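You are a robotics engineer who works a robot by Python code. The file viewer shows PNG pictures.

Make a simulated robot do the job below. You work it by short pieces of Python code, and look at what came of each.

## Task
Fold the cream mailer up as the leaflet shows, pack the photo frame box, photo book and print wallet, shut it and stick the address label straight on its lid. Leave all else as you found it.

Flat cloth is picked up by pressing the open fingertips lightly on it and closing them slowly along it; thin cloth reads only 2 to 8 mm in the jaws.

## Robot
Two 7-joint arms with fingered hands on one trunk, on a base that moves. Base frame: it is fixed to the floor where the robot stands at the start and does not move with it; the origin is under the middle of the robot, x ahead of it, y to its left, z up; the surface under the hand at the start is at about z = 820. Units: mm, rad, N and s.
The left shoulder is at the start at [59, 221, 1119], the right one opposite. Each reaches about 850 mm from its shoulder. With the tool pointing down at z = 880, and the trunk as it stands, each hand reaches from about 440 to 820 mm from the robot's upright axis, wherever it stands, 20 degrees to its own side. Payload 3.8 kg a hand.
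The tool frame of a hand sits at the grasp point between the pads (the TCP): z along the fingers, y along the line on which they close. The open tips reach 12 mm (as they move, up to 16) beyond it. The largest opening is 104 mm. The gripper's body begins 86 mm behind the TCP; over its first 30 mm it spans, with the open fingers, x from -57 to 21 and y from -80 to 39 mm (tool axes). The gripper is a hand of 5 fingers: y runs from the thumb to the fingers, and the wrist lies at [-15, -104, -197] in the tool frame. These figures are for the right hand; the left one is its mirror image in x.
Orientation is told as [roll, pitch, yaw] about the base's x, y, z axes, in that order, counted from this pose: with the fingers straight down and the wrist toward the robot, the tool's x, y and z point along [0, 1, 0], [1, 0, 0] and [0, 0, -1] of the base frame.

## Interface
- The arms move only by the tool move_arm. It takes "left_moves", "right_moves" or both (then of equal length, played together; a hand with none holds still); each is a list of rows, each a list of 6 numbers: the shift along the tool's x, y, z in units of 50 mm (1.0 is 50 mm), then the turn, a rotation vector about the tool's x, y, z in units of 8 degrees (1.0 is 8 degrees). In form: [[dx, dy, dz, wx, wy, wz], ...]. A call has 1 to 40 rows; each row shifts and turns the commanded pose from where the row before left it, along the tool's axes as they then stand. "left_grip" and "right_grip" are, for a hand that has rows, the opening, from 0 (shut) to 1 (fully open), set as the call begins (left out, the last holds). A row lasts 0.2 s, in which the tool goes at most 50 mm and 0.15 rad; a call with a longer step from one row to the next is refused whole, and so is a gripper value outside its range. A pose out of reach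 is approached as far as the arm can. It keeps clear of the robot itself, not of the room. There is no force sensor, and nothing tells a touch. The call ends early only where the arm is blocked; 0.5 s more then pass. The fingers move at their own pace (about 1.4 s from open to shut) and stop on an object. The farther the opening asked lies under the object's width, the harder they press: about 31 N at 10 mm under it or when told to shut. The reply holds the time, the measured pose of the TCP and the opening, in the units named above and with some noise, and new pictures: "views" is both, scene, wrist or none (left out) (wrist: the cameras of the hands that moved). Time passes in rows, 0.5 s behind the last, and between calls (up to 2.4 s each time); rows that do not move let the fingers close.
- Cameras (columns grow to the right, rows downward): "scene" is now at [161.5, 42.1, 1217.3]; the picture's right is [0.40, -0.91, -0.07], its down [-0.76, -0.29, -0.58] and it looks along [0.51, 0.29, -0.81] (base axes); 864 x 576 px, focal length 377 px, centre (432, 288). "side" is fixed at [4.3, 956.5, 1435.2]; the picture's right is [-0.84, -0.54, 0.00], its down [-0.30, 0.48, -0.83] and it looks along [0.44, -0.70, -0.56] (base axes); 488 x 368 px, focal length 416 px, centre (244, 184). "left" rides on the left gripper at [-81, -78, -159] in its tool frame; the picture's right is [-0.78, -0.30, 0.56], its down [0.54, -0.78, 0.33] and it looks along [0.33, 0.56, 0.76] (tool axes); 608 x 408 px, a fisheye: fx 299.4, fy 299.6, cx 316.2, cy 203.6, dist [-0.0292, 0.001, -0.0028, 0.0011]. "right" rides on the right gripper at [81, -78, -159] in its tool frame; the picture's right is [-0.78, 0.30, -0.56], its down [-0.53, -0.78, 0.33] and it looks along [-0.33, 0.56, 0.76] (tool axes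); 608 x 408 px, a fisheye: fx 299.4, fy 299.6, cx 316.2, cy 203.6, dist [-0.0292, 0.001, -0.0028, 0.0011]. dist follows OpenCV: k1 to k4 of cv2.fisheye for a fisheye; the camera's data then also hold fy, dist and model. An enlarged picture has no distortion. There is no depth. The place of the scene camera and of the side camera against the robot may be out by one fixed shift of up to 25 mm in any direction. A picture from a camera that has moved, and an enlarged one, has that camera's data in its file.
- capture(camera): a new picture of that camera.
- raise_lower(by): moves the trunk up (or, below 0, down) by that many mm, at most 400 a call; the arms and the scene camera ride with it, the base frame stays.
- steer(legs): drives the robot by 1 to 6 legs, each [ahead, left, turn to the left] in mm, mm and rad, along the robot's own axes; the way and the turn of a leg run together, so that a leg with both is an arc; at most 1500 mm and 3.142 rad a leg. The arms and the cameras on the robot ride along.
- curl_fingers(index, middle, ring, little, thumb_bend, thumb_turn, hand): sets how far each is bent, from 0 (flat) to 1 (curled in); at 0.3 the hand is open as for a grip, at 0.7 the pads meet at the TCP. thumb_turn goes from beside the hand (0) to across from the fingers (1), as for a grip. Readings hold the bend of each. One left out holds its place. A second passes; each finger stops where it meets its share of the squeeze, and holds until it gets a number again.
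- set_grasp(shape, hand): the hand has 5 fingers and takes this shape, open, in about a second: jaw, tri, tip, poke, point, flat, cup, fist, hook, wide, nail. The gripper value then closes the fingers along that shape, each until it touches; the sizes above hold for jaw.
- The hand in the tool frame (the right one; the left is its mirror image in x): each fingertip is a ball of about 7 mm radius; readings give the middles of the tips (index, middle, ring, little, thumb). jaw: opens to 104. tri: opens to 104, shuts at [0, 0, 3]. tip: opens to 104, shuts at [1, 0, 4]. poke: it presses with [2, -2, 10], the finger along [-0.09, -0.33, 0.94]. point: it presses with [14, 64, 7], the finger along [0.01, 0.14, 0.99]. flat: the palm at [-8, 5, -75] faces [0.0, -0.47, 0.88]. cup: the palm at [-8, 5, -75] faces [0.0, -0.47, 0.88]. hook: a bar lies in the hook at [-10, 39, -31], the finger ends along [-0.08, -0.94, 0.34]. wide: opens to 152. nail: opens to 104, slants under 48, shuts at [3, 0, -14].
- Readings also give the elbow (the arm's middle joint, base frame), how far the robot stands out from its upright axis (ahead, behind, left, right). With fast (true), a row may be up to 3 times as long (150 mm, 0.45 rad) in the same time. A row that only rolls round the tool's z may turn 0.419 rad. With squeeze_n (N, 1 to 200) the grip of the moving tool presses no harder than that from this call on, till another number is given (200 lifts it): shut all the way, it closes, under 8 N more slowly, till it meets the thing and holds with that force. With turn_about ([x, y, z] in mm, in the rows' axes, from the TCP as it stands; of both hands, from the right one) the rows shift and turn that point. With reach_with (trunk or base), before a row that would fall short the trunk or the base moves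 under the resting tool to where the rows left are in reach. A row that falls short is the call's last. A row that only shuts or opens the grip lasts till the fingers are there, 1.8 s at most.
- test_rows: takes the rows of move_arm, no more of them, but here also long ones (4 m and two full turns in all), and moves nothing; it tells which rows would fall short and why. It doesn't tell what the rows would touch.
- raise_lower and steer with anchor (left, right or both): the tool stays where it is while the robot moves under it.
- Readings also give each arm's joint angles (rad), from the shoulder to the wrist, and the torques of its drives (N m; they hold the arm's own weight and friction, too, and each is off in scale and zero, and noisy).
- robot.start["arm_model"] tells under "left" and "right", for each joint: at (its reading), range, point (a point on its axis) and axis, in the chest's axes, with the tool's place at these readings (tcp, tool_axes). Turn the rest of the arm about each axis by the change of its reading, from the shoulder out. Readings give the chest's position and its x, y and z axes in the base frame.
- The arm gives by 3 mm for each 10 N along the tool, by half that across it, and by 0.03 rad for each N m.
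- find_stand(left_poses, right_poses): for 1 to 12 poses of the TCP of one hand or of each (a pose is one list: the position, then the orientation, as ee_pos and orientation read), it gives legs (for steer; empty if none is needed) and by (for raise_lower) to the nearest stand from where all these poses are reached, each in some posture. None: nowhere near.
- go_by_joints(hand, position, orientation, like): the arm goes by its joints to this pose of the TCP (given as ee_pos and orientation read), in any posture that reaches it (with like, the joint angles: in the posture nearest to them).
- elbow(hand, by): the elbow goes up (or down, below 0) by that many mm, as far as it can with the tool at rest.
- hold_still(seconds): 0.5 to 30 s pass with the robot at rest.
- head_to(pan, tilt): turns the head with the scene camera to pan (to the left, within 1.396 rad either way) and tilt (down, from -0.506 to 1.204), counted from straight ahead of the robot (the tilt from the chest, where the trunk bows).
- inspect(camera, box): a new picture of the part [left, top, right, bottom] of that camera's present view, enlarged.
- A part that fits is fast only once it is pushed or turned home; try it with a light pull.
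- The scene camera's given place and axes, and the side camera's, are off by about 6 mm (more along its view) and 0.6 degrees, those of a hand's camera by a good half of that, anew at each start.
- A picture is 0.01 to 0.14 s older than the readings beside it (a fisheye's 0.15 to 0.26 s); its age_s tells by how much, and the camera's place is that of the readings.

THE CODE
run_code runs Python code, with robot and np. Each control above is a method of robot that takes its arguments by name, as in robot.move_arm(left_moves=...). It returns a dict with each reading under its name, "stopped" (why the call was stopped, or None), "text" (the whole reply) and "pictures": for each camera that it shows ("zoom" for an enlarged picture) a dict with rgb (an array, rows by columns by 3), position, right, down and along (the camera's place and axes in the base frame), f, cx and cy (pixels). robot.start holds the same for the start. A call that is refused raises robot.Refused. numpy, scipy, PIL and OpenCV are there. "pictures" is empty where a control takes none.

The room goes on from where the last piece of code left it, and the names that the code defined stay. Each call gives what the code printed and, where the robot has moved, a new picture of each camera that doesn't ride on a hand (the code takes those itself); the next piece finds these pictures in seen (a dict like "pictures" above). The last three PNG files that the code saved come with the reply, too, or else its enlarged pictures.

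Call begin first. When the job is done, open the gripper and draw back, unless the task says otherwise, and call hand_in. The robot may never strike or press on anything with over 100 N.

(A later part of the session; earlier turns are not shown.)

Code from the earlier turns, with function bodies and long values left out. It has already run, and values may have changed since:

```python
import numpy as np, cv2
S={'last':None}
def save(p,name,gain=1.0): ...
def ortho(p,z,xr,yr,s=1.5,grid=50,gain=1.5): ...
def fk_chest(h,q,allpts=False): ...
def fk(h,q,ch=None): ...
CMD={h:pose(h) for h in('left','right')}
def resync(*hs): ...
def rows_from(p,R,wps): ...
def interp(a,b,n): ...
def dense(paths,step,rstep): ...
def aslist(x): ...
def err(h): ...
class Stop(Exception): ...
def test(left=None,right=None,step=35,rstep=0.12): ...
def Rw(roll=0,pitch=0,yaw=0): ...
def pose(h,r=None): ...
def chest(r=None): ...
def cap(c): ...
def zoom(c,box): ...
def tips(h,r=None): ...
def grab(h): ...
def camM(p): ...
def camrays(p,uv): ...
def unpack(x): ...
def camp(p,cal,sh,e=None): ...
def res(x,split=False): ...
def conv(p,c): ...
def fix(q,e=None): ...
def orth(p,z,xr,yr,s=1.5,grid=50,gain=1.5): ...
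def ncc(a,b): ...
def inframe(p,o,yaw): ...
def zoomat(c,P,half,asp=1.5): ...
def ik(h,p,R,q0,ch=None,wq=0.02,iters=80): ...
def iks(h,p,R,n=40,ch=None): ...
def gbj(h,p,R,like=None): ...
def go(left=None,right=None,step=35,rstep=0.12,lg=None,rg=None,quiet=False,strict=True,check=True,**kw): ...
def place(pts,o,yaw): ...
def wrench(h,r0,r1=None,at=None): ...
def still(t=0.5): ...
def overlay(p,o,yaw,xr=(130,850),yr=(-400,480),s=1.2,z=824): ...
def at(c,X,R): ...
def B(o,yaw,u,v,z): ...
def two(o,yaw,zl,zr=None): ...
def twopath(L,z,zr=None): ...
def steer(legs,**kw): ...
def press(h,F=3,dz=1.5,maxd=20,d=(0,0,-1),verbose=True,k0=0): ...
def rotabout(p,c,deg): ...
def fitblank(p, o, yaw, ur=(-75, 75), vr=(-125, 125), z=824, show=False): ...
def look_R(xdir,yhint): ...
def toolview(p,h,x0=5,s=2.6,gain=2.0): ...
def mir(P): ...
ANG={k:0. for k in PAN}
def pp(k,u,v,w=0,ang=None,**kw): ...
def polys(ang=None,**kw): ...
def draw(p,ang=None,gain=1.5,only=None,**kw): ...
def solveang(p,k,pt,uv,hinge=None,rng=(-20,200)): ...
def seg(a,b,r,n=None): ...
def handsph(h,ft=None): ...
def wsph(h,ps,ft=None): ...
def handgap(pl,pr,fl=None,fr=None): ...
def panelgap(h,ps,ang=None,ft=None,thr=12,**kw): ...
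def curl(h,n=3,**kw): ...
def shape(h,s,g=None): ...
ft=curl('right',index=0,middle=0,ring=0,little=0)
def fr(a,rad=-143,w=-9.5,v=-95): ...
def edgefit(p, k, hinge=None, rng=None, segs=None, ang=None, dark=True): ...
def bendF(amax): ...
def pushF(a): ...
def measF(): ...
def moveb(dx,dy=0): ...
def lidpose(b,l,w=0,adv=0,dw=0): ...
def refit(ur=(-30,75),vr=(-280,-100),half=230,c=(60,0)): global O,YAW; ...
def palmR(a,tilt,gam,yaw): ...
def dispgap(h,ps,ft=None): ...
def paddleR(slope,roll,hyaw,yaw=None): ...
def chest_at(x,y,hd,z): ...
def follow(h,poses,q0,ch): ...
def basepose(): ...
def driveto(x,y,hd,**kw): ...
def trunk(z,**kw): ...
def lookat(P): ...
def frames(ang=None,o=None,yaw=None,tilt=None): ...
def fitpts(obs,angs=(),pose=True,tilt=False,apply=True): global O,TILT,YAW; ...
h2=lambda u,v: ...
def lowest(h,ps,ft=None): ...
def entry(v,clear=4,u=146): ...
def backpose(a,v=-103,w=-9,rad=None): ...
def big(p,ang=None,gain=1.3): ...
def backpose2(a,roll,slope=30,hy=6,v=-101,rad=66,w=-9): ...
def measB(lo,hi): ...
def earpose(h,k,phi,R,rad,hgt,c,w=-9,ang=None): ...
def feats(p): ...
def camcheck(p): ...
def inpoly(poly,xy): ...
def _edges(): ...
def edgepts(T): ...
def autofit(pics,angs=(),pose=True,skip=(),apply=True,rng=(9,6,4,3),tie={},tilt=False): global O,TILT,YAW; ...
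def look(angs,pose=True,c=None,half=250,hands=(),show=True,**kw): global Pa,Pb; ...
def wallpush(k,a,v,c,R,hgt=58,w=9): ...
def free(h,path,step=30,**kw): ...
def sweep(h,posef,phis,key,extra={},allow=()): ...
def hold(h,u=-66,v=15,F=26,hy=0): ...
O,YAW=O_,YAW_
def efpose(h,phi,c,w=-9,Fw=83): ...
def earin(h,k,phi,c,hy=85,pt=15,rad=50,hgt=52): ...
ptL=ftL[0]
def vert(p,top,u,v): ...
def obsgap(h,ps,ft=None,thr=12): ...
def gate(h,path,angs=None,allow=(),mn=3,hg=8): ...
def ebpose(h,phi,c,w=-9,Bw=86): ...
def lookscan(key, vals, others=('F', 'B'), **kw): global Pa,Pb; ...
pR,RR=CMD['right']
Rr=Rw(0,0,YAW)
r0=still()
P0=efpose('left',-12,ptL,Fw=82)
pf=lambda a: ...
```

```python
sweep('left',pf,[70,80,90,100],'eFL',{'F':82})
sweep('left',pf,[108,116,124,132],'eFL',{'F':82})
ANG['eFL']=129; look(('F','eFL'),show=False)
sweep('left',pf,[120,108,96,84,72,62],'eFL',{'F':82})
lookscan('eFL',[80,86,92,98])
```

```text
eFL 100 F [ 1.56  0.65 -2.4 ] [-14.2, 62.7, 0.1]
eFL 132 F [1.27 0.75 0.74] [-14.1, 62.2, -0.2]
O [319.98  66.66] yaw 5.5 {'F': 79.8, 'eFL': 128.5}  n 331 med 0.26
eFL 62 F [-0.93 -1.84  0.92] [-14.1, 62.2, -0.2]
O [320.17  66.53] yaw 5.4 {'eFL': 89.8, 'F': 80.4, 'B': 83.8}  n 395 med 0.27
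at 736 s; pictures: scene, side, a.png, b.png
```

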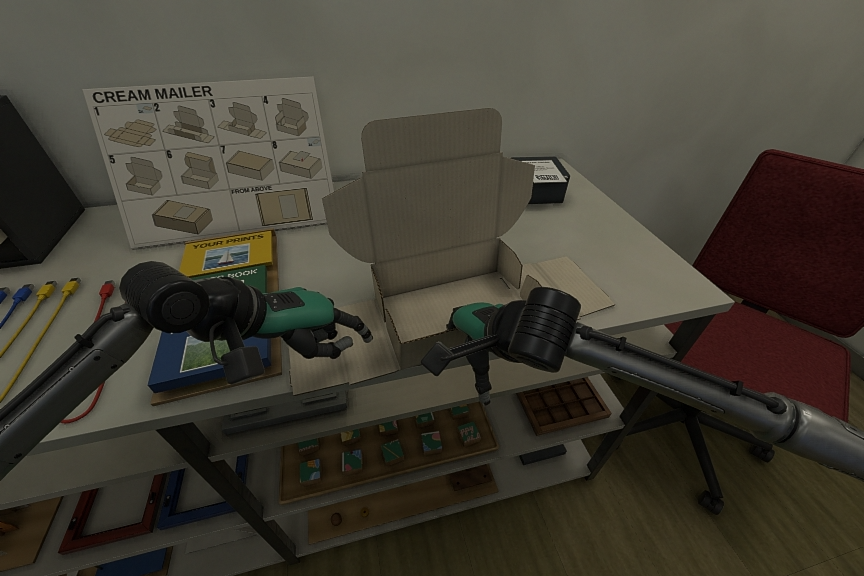

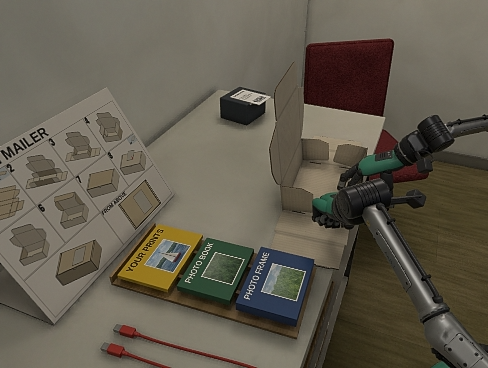

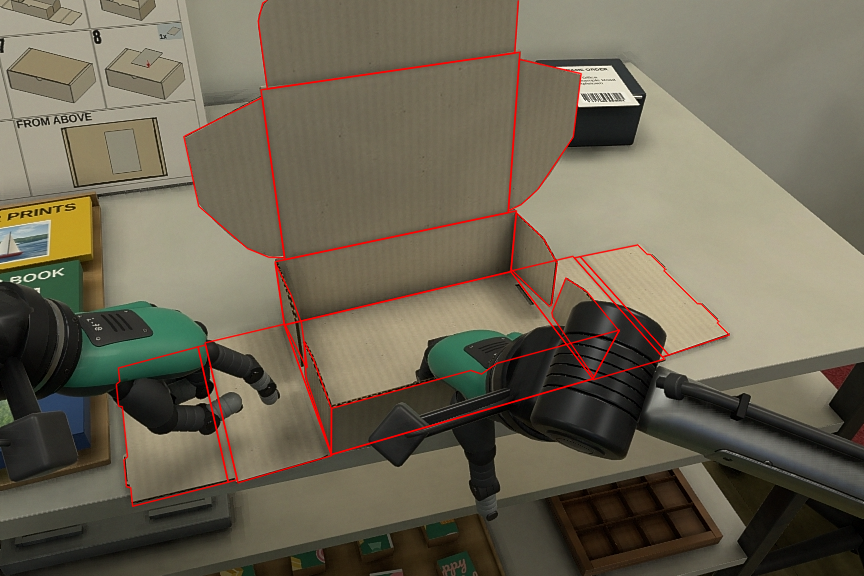

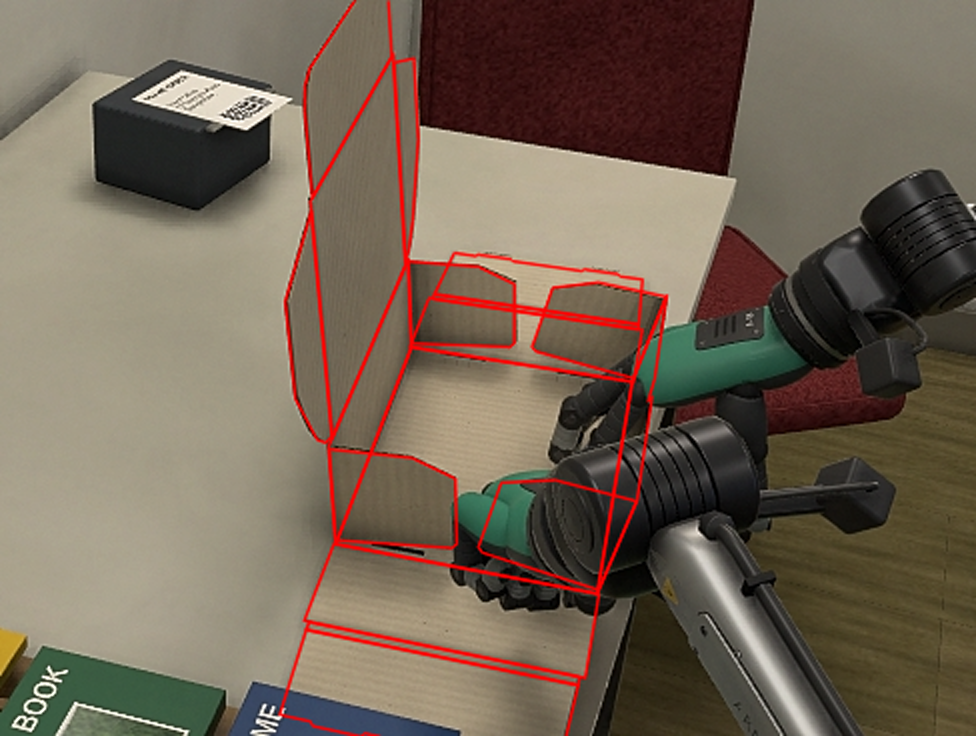

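```python
pL,RL=CMD['left']
Rt=Rw(0,-10,YAW-48)
tp=lambda b:at(ptL,pp('eBL',153.4,163,0,{'B':b}),Rt)
print(tp(84)[0],pp('eBL',153.4,163,0), panelgap('left',tp(84),thr=12))
look(('eBL','B'),show=False)
free('left',[(pL+[0,10,30],RL),(pL+[-10,10,95],RL),(tp(84)[0]+[0,0,40],Rt),(tp(84)[0]+[0,0,9],Rt)])
z=zoomat('side',pp('eBL',146,163,0),60); save(z,'c.png',1.4)
z=zoomat('scene',pp('eBL',146,163,0),60); save(z,'b.png',1.6)
print(tips('left')[0],pp('eBL',153.4,163,0))
```

```text
[317.15 240.59 888.95] [354.11 189.05 901.02] {'eBL': (-3.2, [-14, 62, 0])}
O [320.13  66.51] yaw 5.4 {'eBL': 90.5, 'B': 83.7}  n 393 med 0.28
left [315.14 243.49 898.2 ] err [-1.75  1.04  0.24] [-0.1   0.06 -0.2 ] w 96.0
[350.52 191.6  909.25] [353.87 190.92 901.03]
at 739 s; pictures: scene, side, c.png, b.png
```

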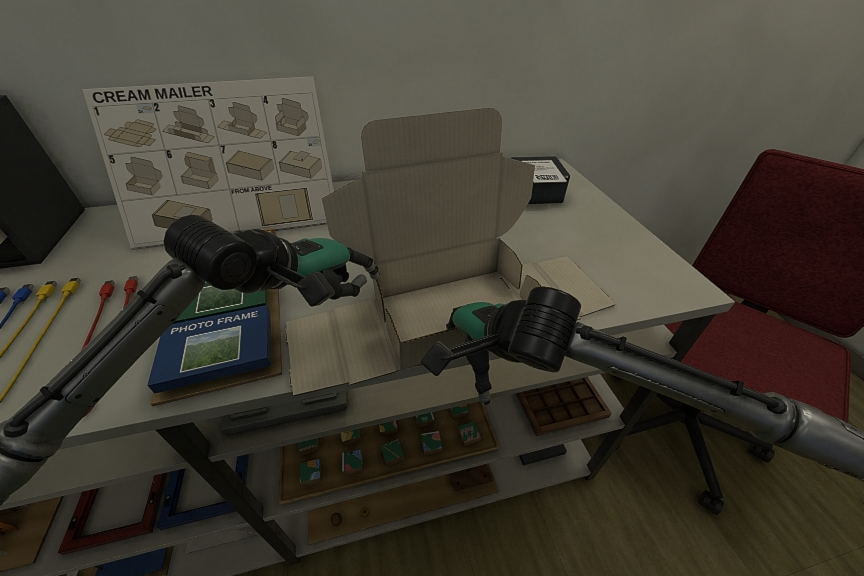

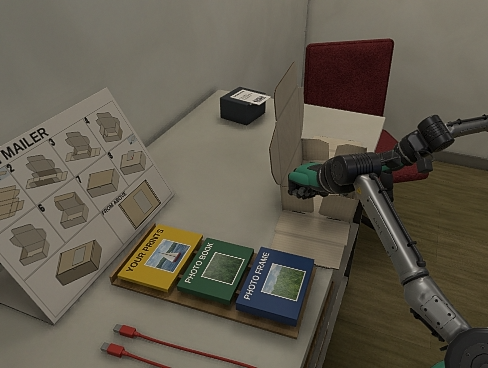

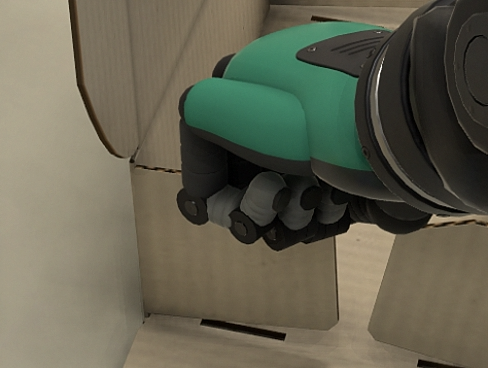

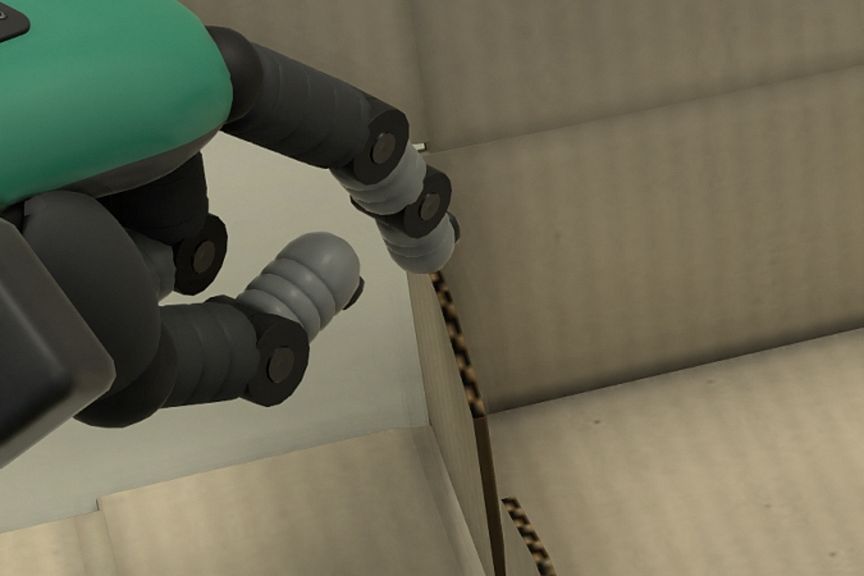

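```python
off=np.array([2.5,-0.7,0.5])
r0=still()
go(left=[(tp(b)[0]+off,Rt) for b in(84,87,90,92)],step=3); print(wrench('left',r0),tips('left')[0])
ANG['B']=88; look(('B','lid','eBL'),show=False)
go(left=(CMD['left'][0]+[0,0,30],Rt),step=8)
free('left',[(CMD['left'][0]+[-50,60,40],Rt)])
look(('B','lid','eBL','eBR','F','eFL'))
```

```text
left [305.37 242.13 884.7 ] err [-3.49  1.37  0.74] [-0.22 -0.07 -0.2 ] w 96.0
[-0.41  0.5   0.6 ] [341.39 190.18 896.34]
O [320.24  66.91] yaw 5.4 {'B': 89.4, 'lid': -1.1, 'eBL': 89.4}  n 379 med 0.32
left [305.67 240.35 914.9 ] err [-3.18 -0.4   0.94] [-0.14  0.01 -0.2 ] w 0.1
left [257.22 300.31 955.2 ] err [-1.64 -0.44  1.24] [-0.14  0.01 -0.2 ] w 0.1
O [320.08  66.27] yaw 5.4 {'B': 89.9, 'lid': -0.6, 'eBL': 89.5, 'eBR': 87.9, 'F': 82.8, 'eFL': 89.5}  n 406 med 0.3
at 744 s; pictures: scene, side, a.png, b.png
```

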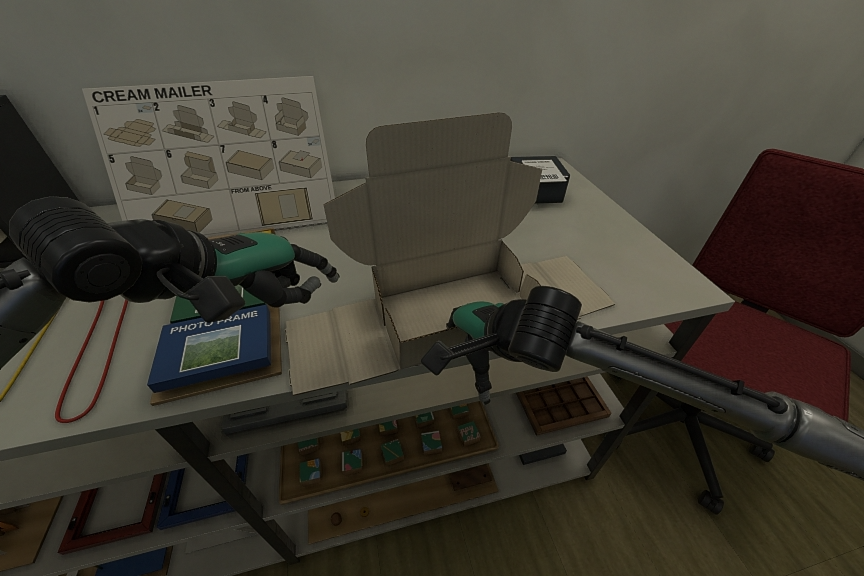

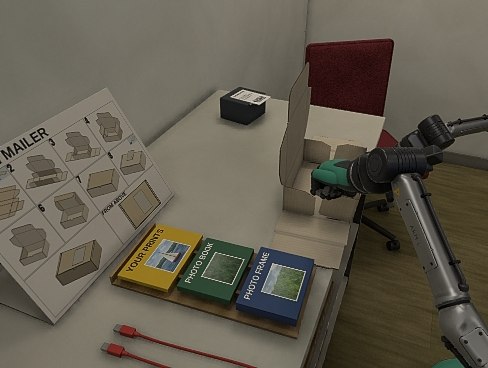

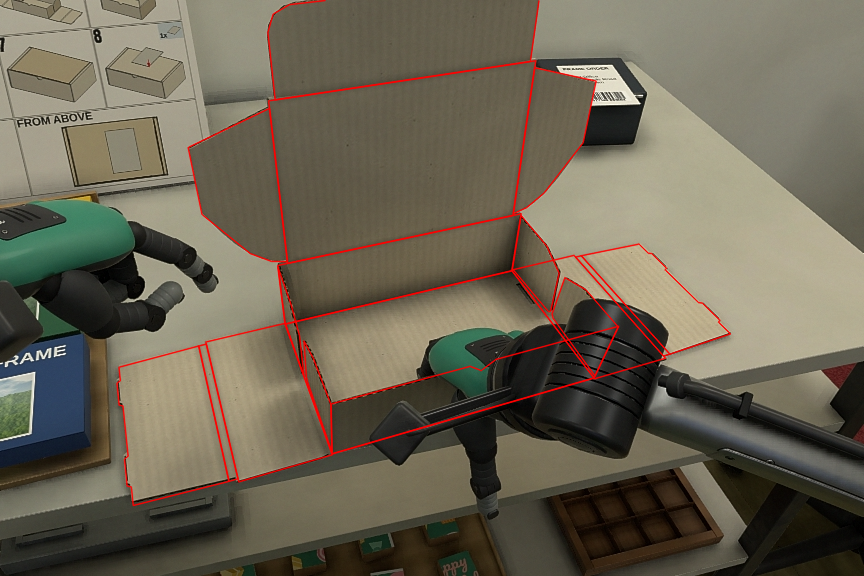

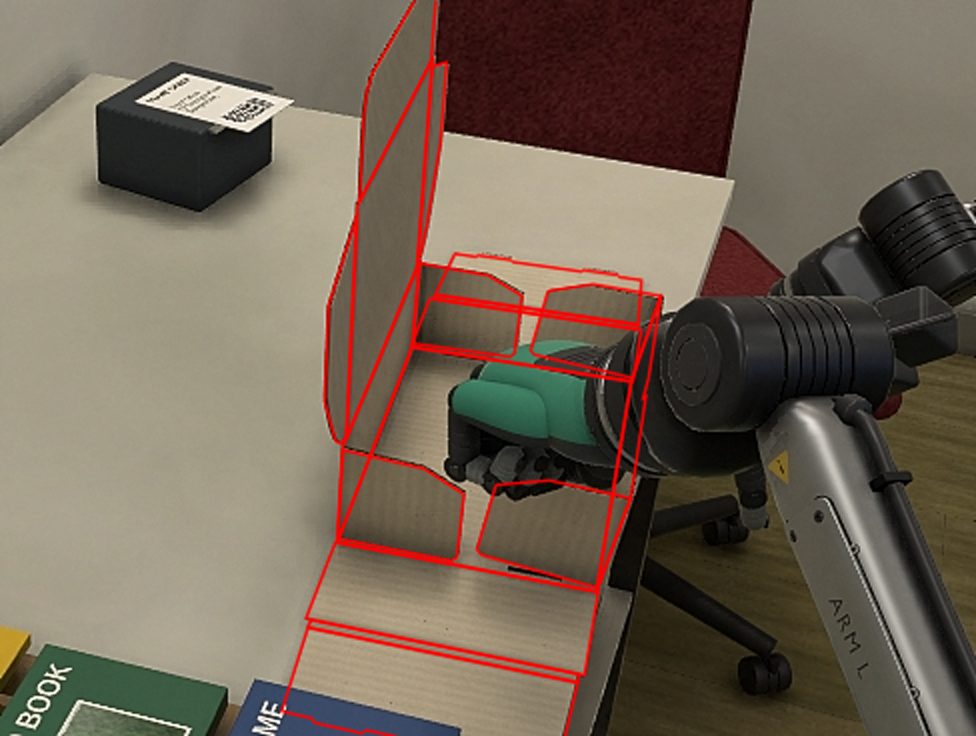

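```python
Rt=Rw(0,-25,YAW-30)
lp=lambda b,w=8.5:at(ptL,pp('lid',190,80,w,{'B':b}),Rt)
print(panelgap('left',lp(86.5),{'B':86.5},thr=15),handgap(lp(86.5),pose('right')))
free('left',[lp(90,40),lp(90,16)])
go(left=[lp(90),lp(86)],step=3); print(tips('left')[0],pp('lid',190,80,8.5,{'B':86}))
go(left=lp(90,40),step=10)
# right hand: unload, re-seat, pull
Rr=Rw(0,0,YAW)
go(right=[(B(O,YAW,-106,25,845),Rr),(B(O,YAW,-90,12,846),Rr)],step=6)
go(right=[CMD['right']]*5,rg=0.45); print(S['last']['right_fingertips'],tips('right'))
look(('B','lid','F'))
print(panelgap('right',pose('right'),thr=20))
```

```text
{'lid': (-0.3, [-14, 62, 1])} 13.982284521545935
gate 7 {} -2
gate 8 {} -16
gate 9 {} -8
gate 10 {} 2
Traceback (most recent call last):
  File "code103", line 5, in <module>
    free('left',[lp(90,40),lp(90,16)])
    ~~~~^^^^^^^^^^^^^^^^^^^^^^^^^^^^^^
  File "code74", line 12, in free
    d=dense({h:aslist(path)},15,0.1)[h]; gate(h,d,**kw); return go(**{h:aslist(path)},step=step)
                                         ~~~~^^^^^^^^^^
  File "code87", line 18, in gate
    if bad: raise Stop('clearance')
            ^^^^^^^^^^^^^^^^^^^^^^^
Stop: clearance
at 744 s; pictures: none, as the robot has not moved
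```

```python
Rr=Rw(0,0,YAW)
go(right=[(B(O,YAW,-106,25,845),Rr),(B(O,YAW,-90,12,846),Rr)],step=6)
go(right=[CMD['right']]*5,rg=0.45); print(S['last']['right_fingertips'],tips('right'))
look(('B','lid','F'))
print(panelgap('right',pose('right'),thr=20))
```

```text
right [228.98  70.78 846.1 ] err [-0.38  1.07  0.1 ] [-0.1  -0.18  0.08] w 103.3
right [228.53  70.55 845.7 ] err [-0.82  0.84 -0.3 ] [-0.21 -0.19  0.08] w 45.8
[[5.6, 30.5, 4.8], [-11.0, 29.5, 4.4], [-26.9, 32.0, 1.4], [-42.2, 33.7, -12.5], [0.0, -30.1, 3.1]] [[258.37  79.03 840.97]
 [258.96  62.42 841.43]
 [262.97  46.84 844.5 ]
 [266.08  31.82 858.47]
 [198.58  67.66 842.51]]
O [320.48  66.33] yaw 5.5 {'B': 90.2, 'lid': -0.9, 'F': 83.3}  n 349 med 0.28
{'base': (9.5, [6, 30, 5]), 'F': (10.5, [-11, 30, 4]), 'table': 12.8}
at 748 s; pictures: scene, side, a.png, b.png
```

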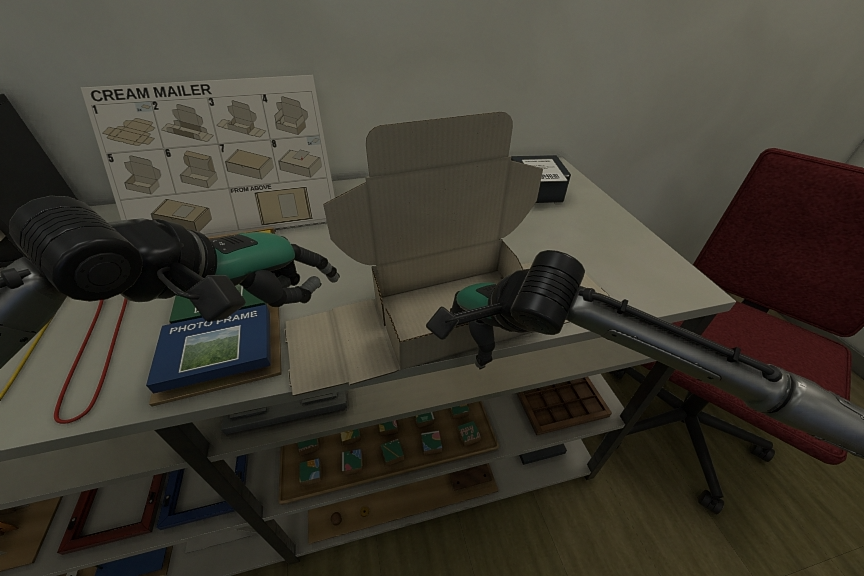

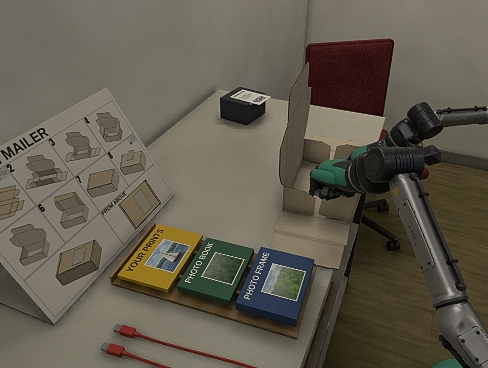

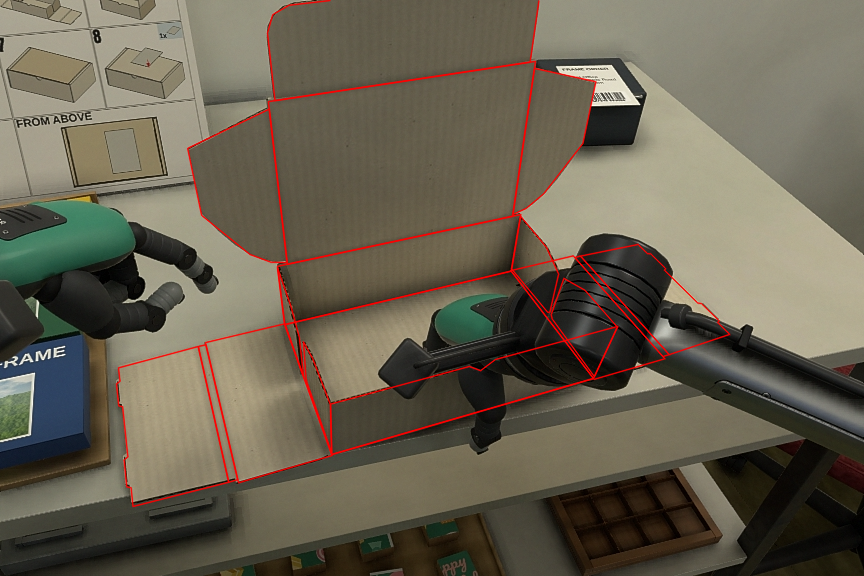

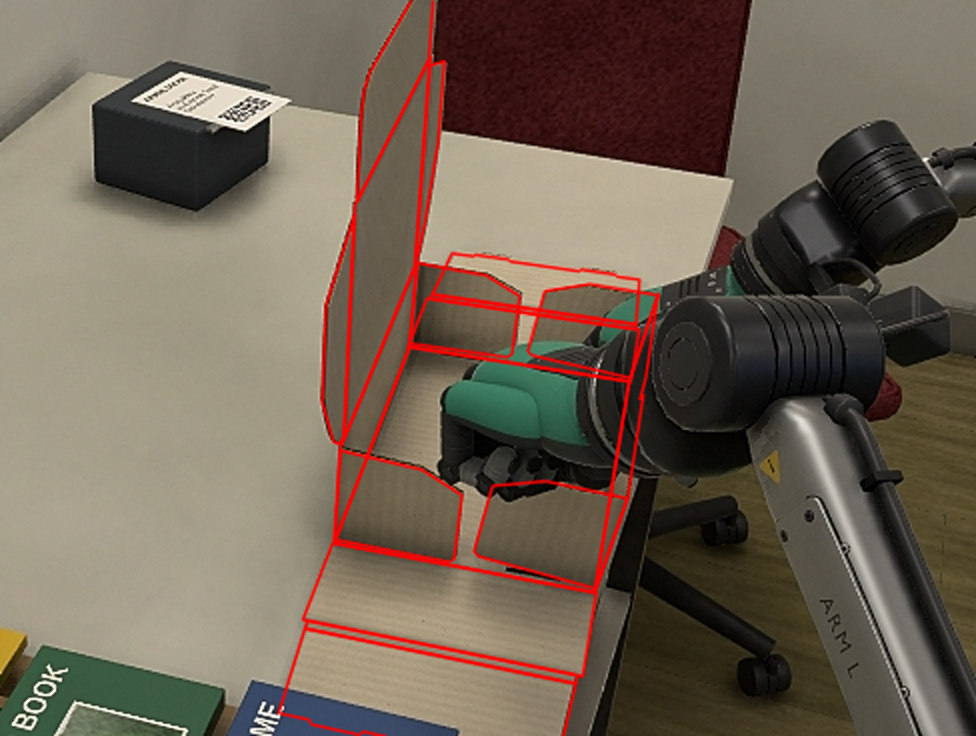

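```python
Rr=Rw(0,0,YAW-2)
p=B(O,YAW,-90,10,841)
go(right=(p,Rr),step=5)
go(right=(p+[-27,-2.5,0],Rr),step=4)
go(right=(p+[-17,-2.5,0],Rr),step=6)
O=O+[-16,-1.5]
look(('B','lid','F'))
print(pp('iL',-74.5,262,0))
```

```text
right [230.82  67.32 839.4 ] err [ 0.88 -0.38 -1.6 ] [-0.1  -0.18  0.14] w 45.8
right [202.1   64.94 841.2 ] err [-0.84 -0.26  0.2 ] [-0.1  -0.18  0.14] w 45.9
right [211.57  65.14 840.7 ] err [-1.37 -0.06 -0.3 ] [-0.1  -0.18  0.25] w 45.9
O [305.87  64.68] yaw 5.8 {'B': 90.2, 'lid': -0.9, 'F': 83.7}  n 361 med 0.4
[205.22 317.79 822.5 ]
at 752 s; pictures: scene, side, a.png, b.png
```

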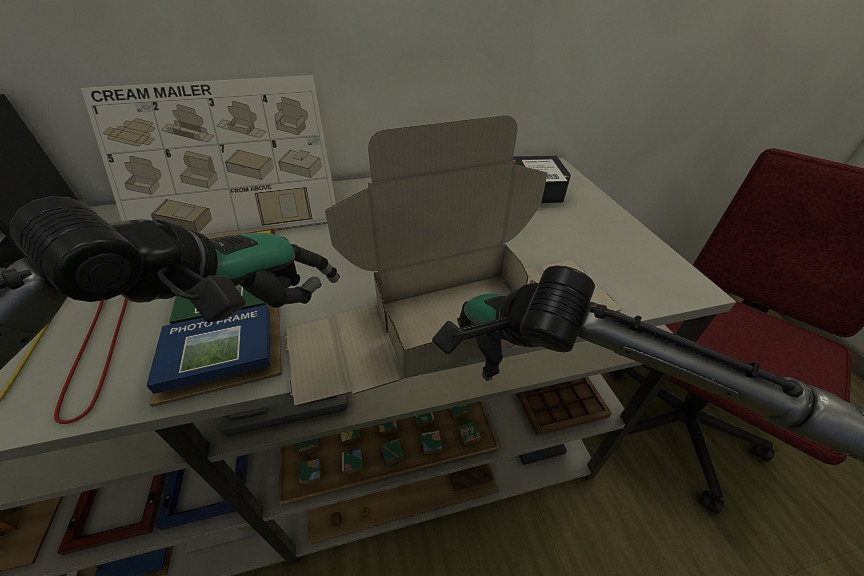

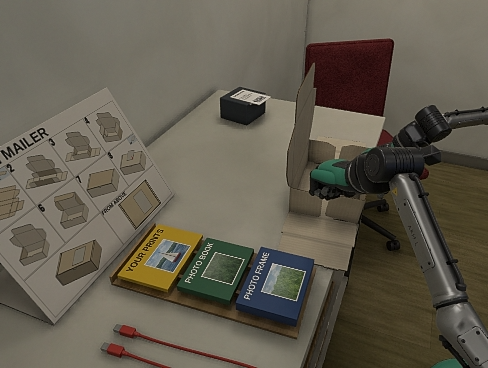

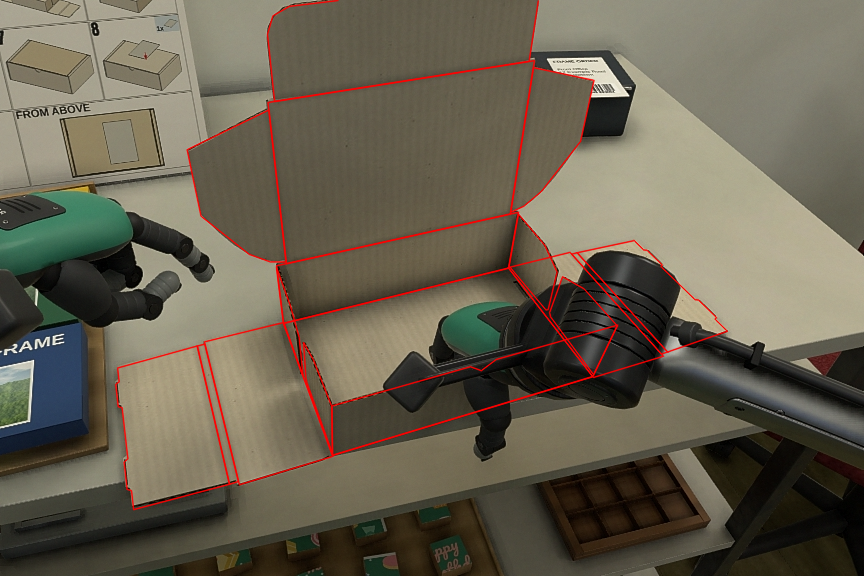

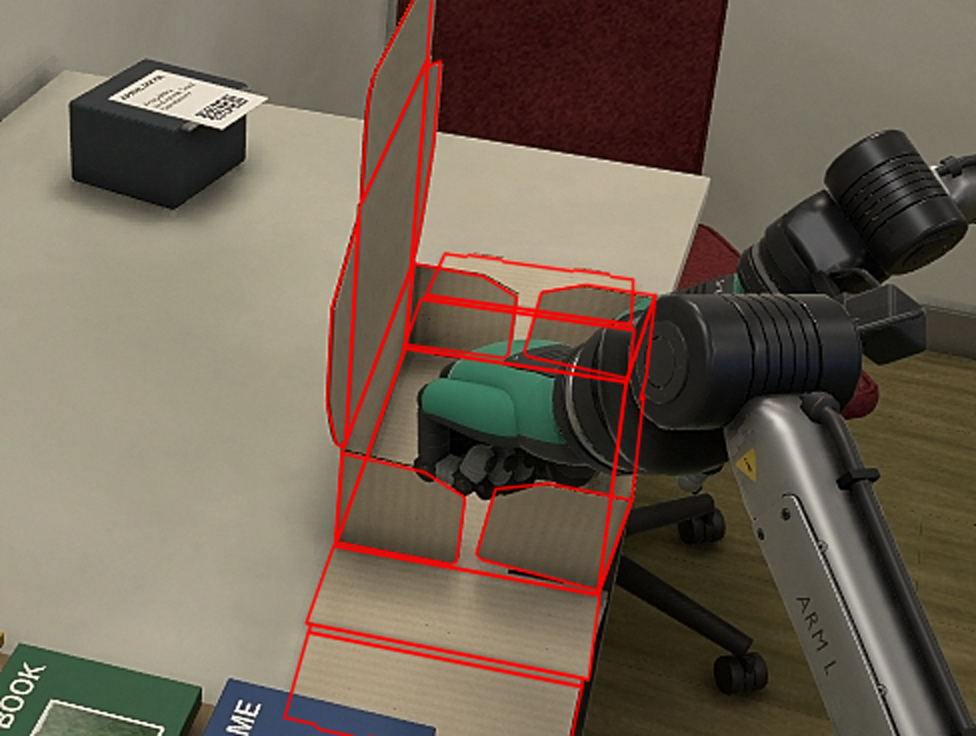

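```python
Rr=Rw(0,0,YAW)
go(right=(B(O,YAW,-80,5,848),Rr),step=8)
go(right=[CMD['right']]*5,rg=1.0)
print(panelgap('right',(B(O,YAW,-75,-35,836),Rr),{'F':88},thr=25))
free('right',[(B(O,YAW,-75,-35,848),Rr),(B(O,YAW,-75,-35,840),Rr)],step=12)
press('right',22,dz=2.5,maxd=22,verbose=False); print(tips('right')[:3])
Rt=Rw(0,-25,YAW-30)
lp=lambda b,w=8.5:at(ptL,pp('lid',190,80,w,{'B':b}),Rt)
free('left',[lp(90,40),lp(90,16)])
go(left=[lp(90),lp(85.5)],step=3); print(tips('left')[0],pp('lid',190,80,8.5,{'B':86}))
go(left=lp(90,40),step=10)
look(('B','lid','F','eFL'),show=False)
Rt=Rw(0,-10,YAW-60)
tp=lambda b:at(ptL,pp('eFL',-155.3,163,0,{'F':b}),Rt)
off=np.array([2.,-0.5,0.])
free('left',[(tp(84)[0]+[0,0,40],Rt),(tp(84)[0]+off+[0,0,9],Rt)]); print(tips('left')[0],pp('eFL',-155.3,163,0))
look(('B','lid','F','eFL'))
```

```text
right [226.22  61.21 848.2 ] err [ 0.45 -0.35  0.2 ] [-0.19  0.15  0.15] w 45.9
right [225.3   61.77 849.1 ] err [-0.47  0.22  1.1 ] [-0.18  0.04  0.03] w 103.0
{'base': (0.1, [6, 56, 4]), 'F': (16.8, [7, -37, -71]), 'table': 3.4}
right [232.24  22.43 839.4 ] err [-2.55  0.16 -0.6 ] [-0.06  0.05  0.03] w 103.0
[[290.33  36.04 830.23]
 [294.11  18.83 830.87]
 [298.59   3.73 835.44]]
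left [314.25 186.32 906.5 ] err [-0.53  0.34  0.28] [-0.2  -0.08 -0.12] w 0.1
left [329.19 189.44 906.9 ] err [-1.74  1.81  0.52] [-0.27 -0.36 -0.15] w 0.1
[374.93 153.76 932.97] [376.26 152.26 933.91]
left [290.5  186.24 907.6 ] err [-0.41  2.69  0.99] [-0.27 -0.36 -0.04] w 0.1
O [306.37  64.69] yaw 5.8 {'B': 87.0, 'lid': -0.4, 'F': 85.5, 'eFL': 90.2}  n 284 med 0.29
left [224.6  239.76 900.6 ] err [-0.95  2.08  0.75] [-0.08 -0.13 -0.21] w 95.9
[249.15 181.99 910.83] [251.15 180.51 901.87]
O [306.23  64.8 ] yaw 5.8 {'B': 86.9, 'lid': -0.4, 'F': 84.0, 'eFL': 89.8}  n 334 med 0.29
at 768 s; pictures: scene, side, a.png, b.png
```

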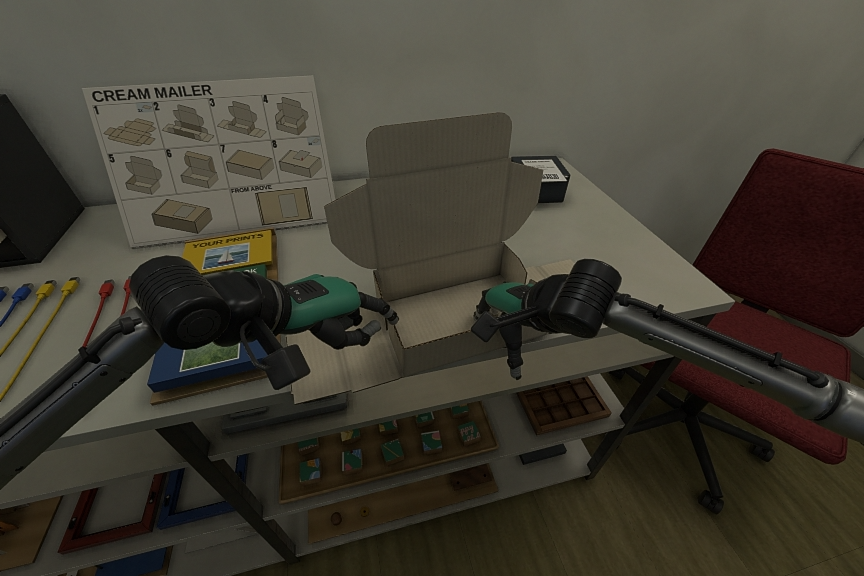

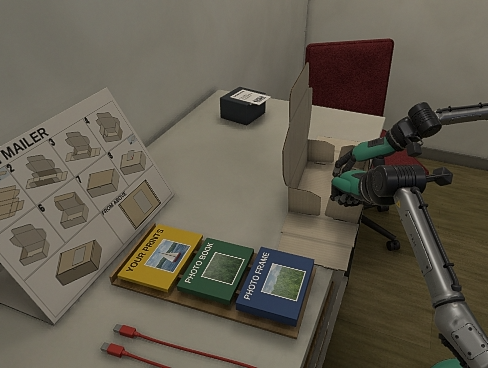

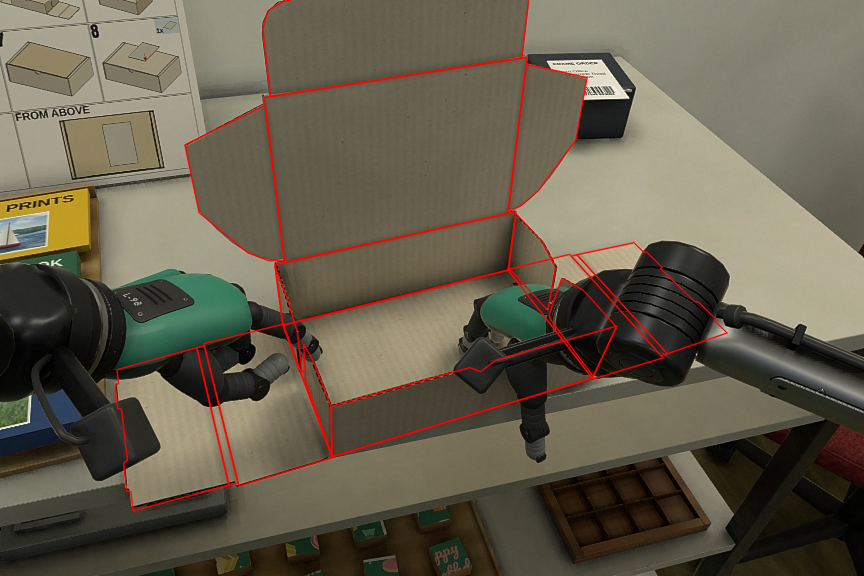

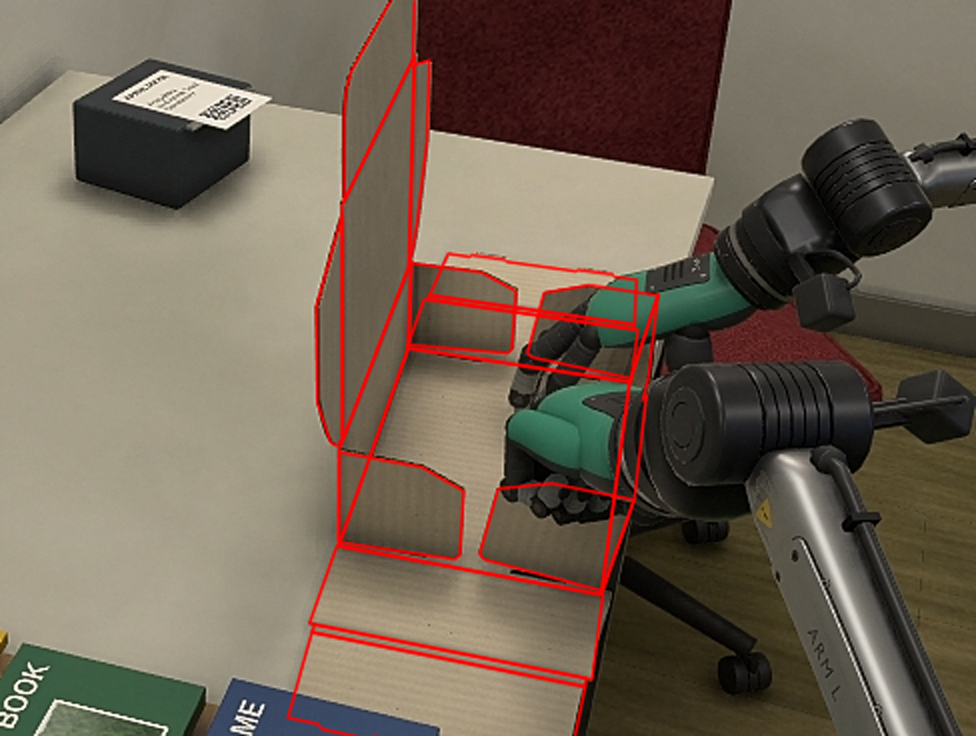

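```python
off=np.array([2.,-1.5,0.])
go(left=[(tp(b)[0]+off,Rt) for b in(84,87,89.5)],step=3); print(tips('left')[0])
go(left=(CMD['left'][0]+[0,0,30],Rt),step=8)
free('left',[(np.array([150,340,960.]),Rw(0,-20,YAW-15))])
ft=shape('left','nail',0.45)
thL=ft[4]
ft=curl('left',index=0.2,middle=0.2,ring=0.2,little=0.2)
look(('B','lid','F','eFL'))
print(handsph('left').round())
```

```text
left [230.57 240.25 887.7 ] err [-2.37  2.36  0.46] [ 0.01 -0.06 -0.27] w 0.1
[255.07 182.44 897.81]
left [232.   239.71 916.2 ] err [-0.94  1.81 -1.04] [-0.08 -0.13 -0.27] w 0.1
left hand would fall short: row 5, 6, 7 (row 5: joint 4 at its end (1 is at the shoulder); short by 7.0 mm and 0.035 rad; the last pose is in reach with the trunk moved by 100.0 mm; with reach_with the robot looks for a place from which the rows are in reach)
left 
Traceback (most recent call last):
  File "code107", line 5, in <module>
    free('left',[(np.array([150,340,960.]),Rw(0,-20,YAW-15))])
    ~~~~^^^^^^^^^^^^^^^^^^^^^^^^^^^^^^^^^^^^^^^^^^^^^^^^^^^^^^
  File "code74", line 12, in free
    d=dense({h:aslist(path)},15,0.1)[h]; gate(h,d,**kw); return go(**{h:aslist(path)},step=step)
                                                                ~~^^^^^^^^^^^^^^^^^^^^^^^^^^^^^^
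  File "code18", line 10, in go
    if 'every row is in reach' not in t: print(t.split('fingertips')[0][:600]); raise Stop('not in reach (nothing moved in this chunk)')
                                                                                ^^^^^^^^^^^^^^^^^^^^^^^^^^^^^^^^^^^^^^^^^^^^^^^^^^^^^^^^
Stop: not in reach (nothing moved in this chunk)
at 771 s; pictures: scene, side
```

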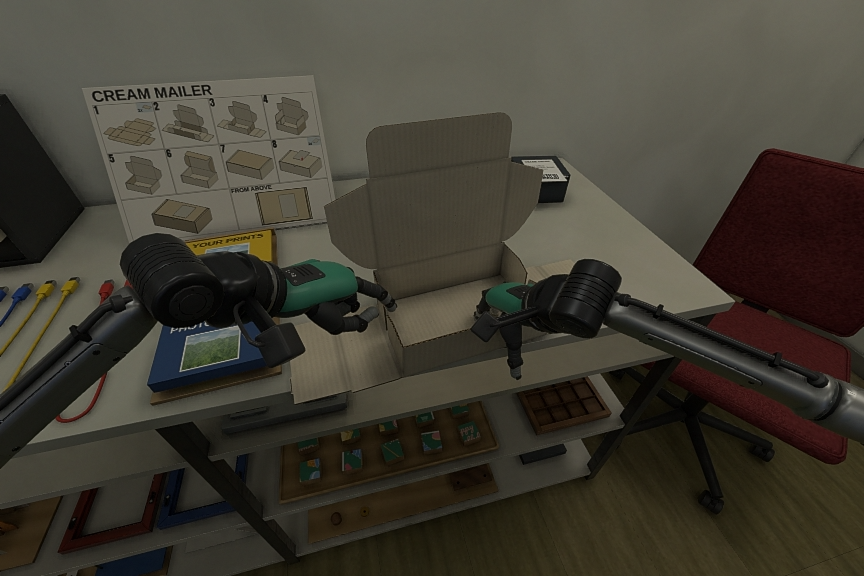

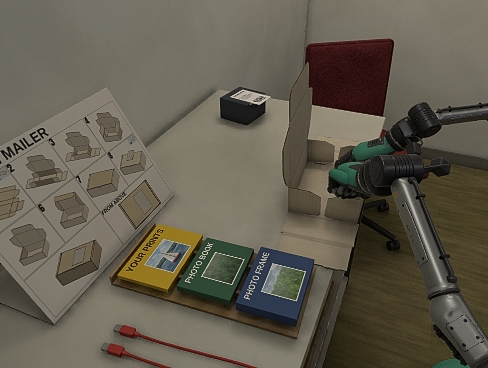

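```python
free('left',[(np.array([250,320,940.]),Rw(0,-20,YAW-40))])
ft=shape('left','nail',0.45)
thL=ft[4]
ft=curl('left',index=0.2,middle=0.2,ring=0.2,little=0.2)
look(('B','lid','F','eFL'))
print(handsph('left').round())
```

```text
left [250.84 322.31 939.9 ] err [ 0.84  2.31 -0.1 ] [-0.22 -0.13 -0.18] w 0.1
left nail [0.6, 0.93, 0.95, 0.96, 0.39, 1.0] [[-1.4, 29.9, -14.1], [9.3, -4.0, -46.8], [24.7, -7.5, -55.8], [37.2, -7.5, -62.2], [-1.4, -31.0, -15.7]]
left [0.21, 0.2, 0.25, 0.38, 0.39, 1.0] [[-7.0, 69.5, -2.6], [10.6, 75.8, 0.4], [27.9, 67.6, -4.0], [42.9, 51.7, -19.8], [-1.4, -31.0, -15.7]]
O [306.49  64.91] yaw 5.8 {'B': 87.2, 'lid': -0.6, 'F': 86.1, 'eFL': 88.8}  n 385 med 0.27
[[ -10.   31.  -80.    9.]
 [ -10.   36.  -74.    9.]
 [ -10.   41.  -68.    9.]
 [  -9.   46.  -62.    9.]
 [  -9.   51.  -56.    9.]
 [  -9.   55.  -49.    9.]
 [  -8.   60.  -43.    9.]
 [  -8.   60.  -43.    8.]
 [  -8.   62.  -37.    8.]
 [  -8.   64.  -31.    8.]
 [  -8.   67.  -25.    8.]
 [  -8.   69.  -19.    8.]
 [  -8.   69.  -19.    8.]
 [  -7.   69.  -11.    8.]
 [  -7.   70.   -3.    8.]
 [  11.   33.  -78.    9.]
 [  11.   39.  -72.    9.]
 [  11.   44.  -66.    9.]
 [  11.   50.  -60.    9.]
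 [  11.   56.  -55.    9.]
 [  11.   62.  -49.    9.]
 [  11.   67.  -43.    9.]
 [  11.   67.  -43.    8.]
 [  11.   69.  -36.    8.]
 [  11.   72.  -30.    8.]
 [  11.   74.  -23.    8.]
 [  11.   76.  -16.    8.]
 [  11.   76.  -16.    8.]
 [  11.   76.   -8.    8.]
 [  11.   76.    0.    8.]
 [  29.   27.  -80.    9.]
 [  29.   32.  -74.    9.]
 [  29.   36.  -68.    9.]
 [  29.   41.  -62.    9.]
 [  29.   46.  -56.    9.]
 [  29.   51.  -50.    9.]
 [  28.   55.  -44.    9.]
 [  28.   55.  -44.    8.]
 [  28.   58.  -38.    8.]
 [  28.   60.  -32.    8.]
 [  28.   63.  -26.    8.]
 [  28.   65.  -20.    8.]
 [  28.   65.  -20.    8.]
 [  28.   66.  -12.    8.]
 [  28.   68.   -4.    8.]
 [  46.   18.  -82.    9.]
 [  46.   23.  -77.    9.]
 [  45.   28.  -71.    9.]
 [  45.   34.  -66.    9.]
 [  45.   39.  -60.    9.]
 [  44.   44.  -55.    9.]
 [  44.   44.  -55.    8.]
 [  44.   47.  -48.    8.]
 [  44.   49.  -41.    8.]
 [  44.   51.  -35.    8.]
 [  44.   51.  -35.    8.]
 [  43.   51.  -27.    8.]
 [  43.   52.  -20.    8.]
 [  -8.  -28.  -92.   14.]
 [  -9.  -36.  -81.   14.]
 [ -11.  -43.  -69.   14.]
 [ -12.  -51.  -58.   14.]
 [ -12.  -51.  -58.   10.]
 [ -11.  -51.  -49.   10.]
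 [ -10.  -51.  -40.   10.]
 [  -9.  -51.  -31.   10.]
 [  -9.  -51.  -31.    8.]
 [  -7.  -44.  -26.    8.]
 [  -4.  -38.  -21.    8.]
 [  -1.  -31.  -16.    8.]
 [  -6.   22.  -86.   16.]
 [  -4.   10.  -92.   16.]
 [  -3.   -3.  -98.   16.]
 [  -1.  -15. -104.   16.]
 [   1.  -28. -110.   16.]
 [   2.  -40. -116.   16.]
 [  15.   22.  -86.   16.]
 [  15.   10.  -92.   16.]
 [  15.   -3.  -98.   16.]
 [  15.  -15. -104.   16.]
 [  15.  -28. -110.   16.]
 [  15.  -40. -116.   16.]
 [  38.   22.  -86.   16.]
 [  36.   10.  -92.   16.]
 [  34.   -3.  -98.   16.]
 [  32.  -15. -104.   16.]
 [  31.  -28. -110.   16.]
 [  29.  -40. -116.   16.]
 [  15.  -55. -132.   36.]
 [  15.  -80. -164.   36.]
 [  15. -104. -197.   36.]
 [ -81.  -86. -170.   30.]
 [ -10.  -80. -165.   10.]
 [ -19.  -81. -166.   10.]
 [ -27.  -82. -167.   10.]
 [ -36.  -83. -168.   10.]
 [ -44.  -83. -169.   10.]
 [ -53.  -84. -170.   10.]
 [ -61.  -85. -171.   10.]
 [ -70.  -86. -172.   10.]]
at 780 s; pictures: scene, side, a.png, b.png
```

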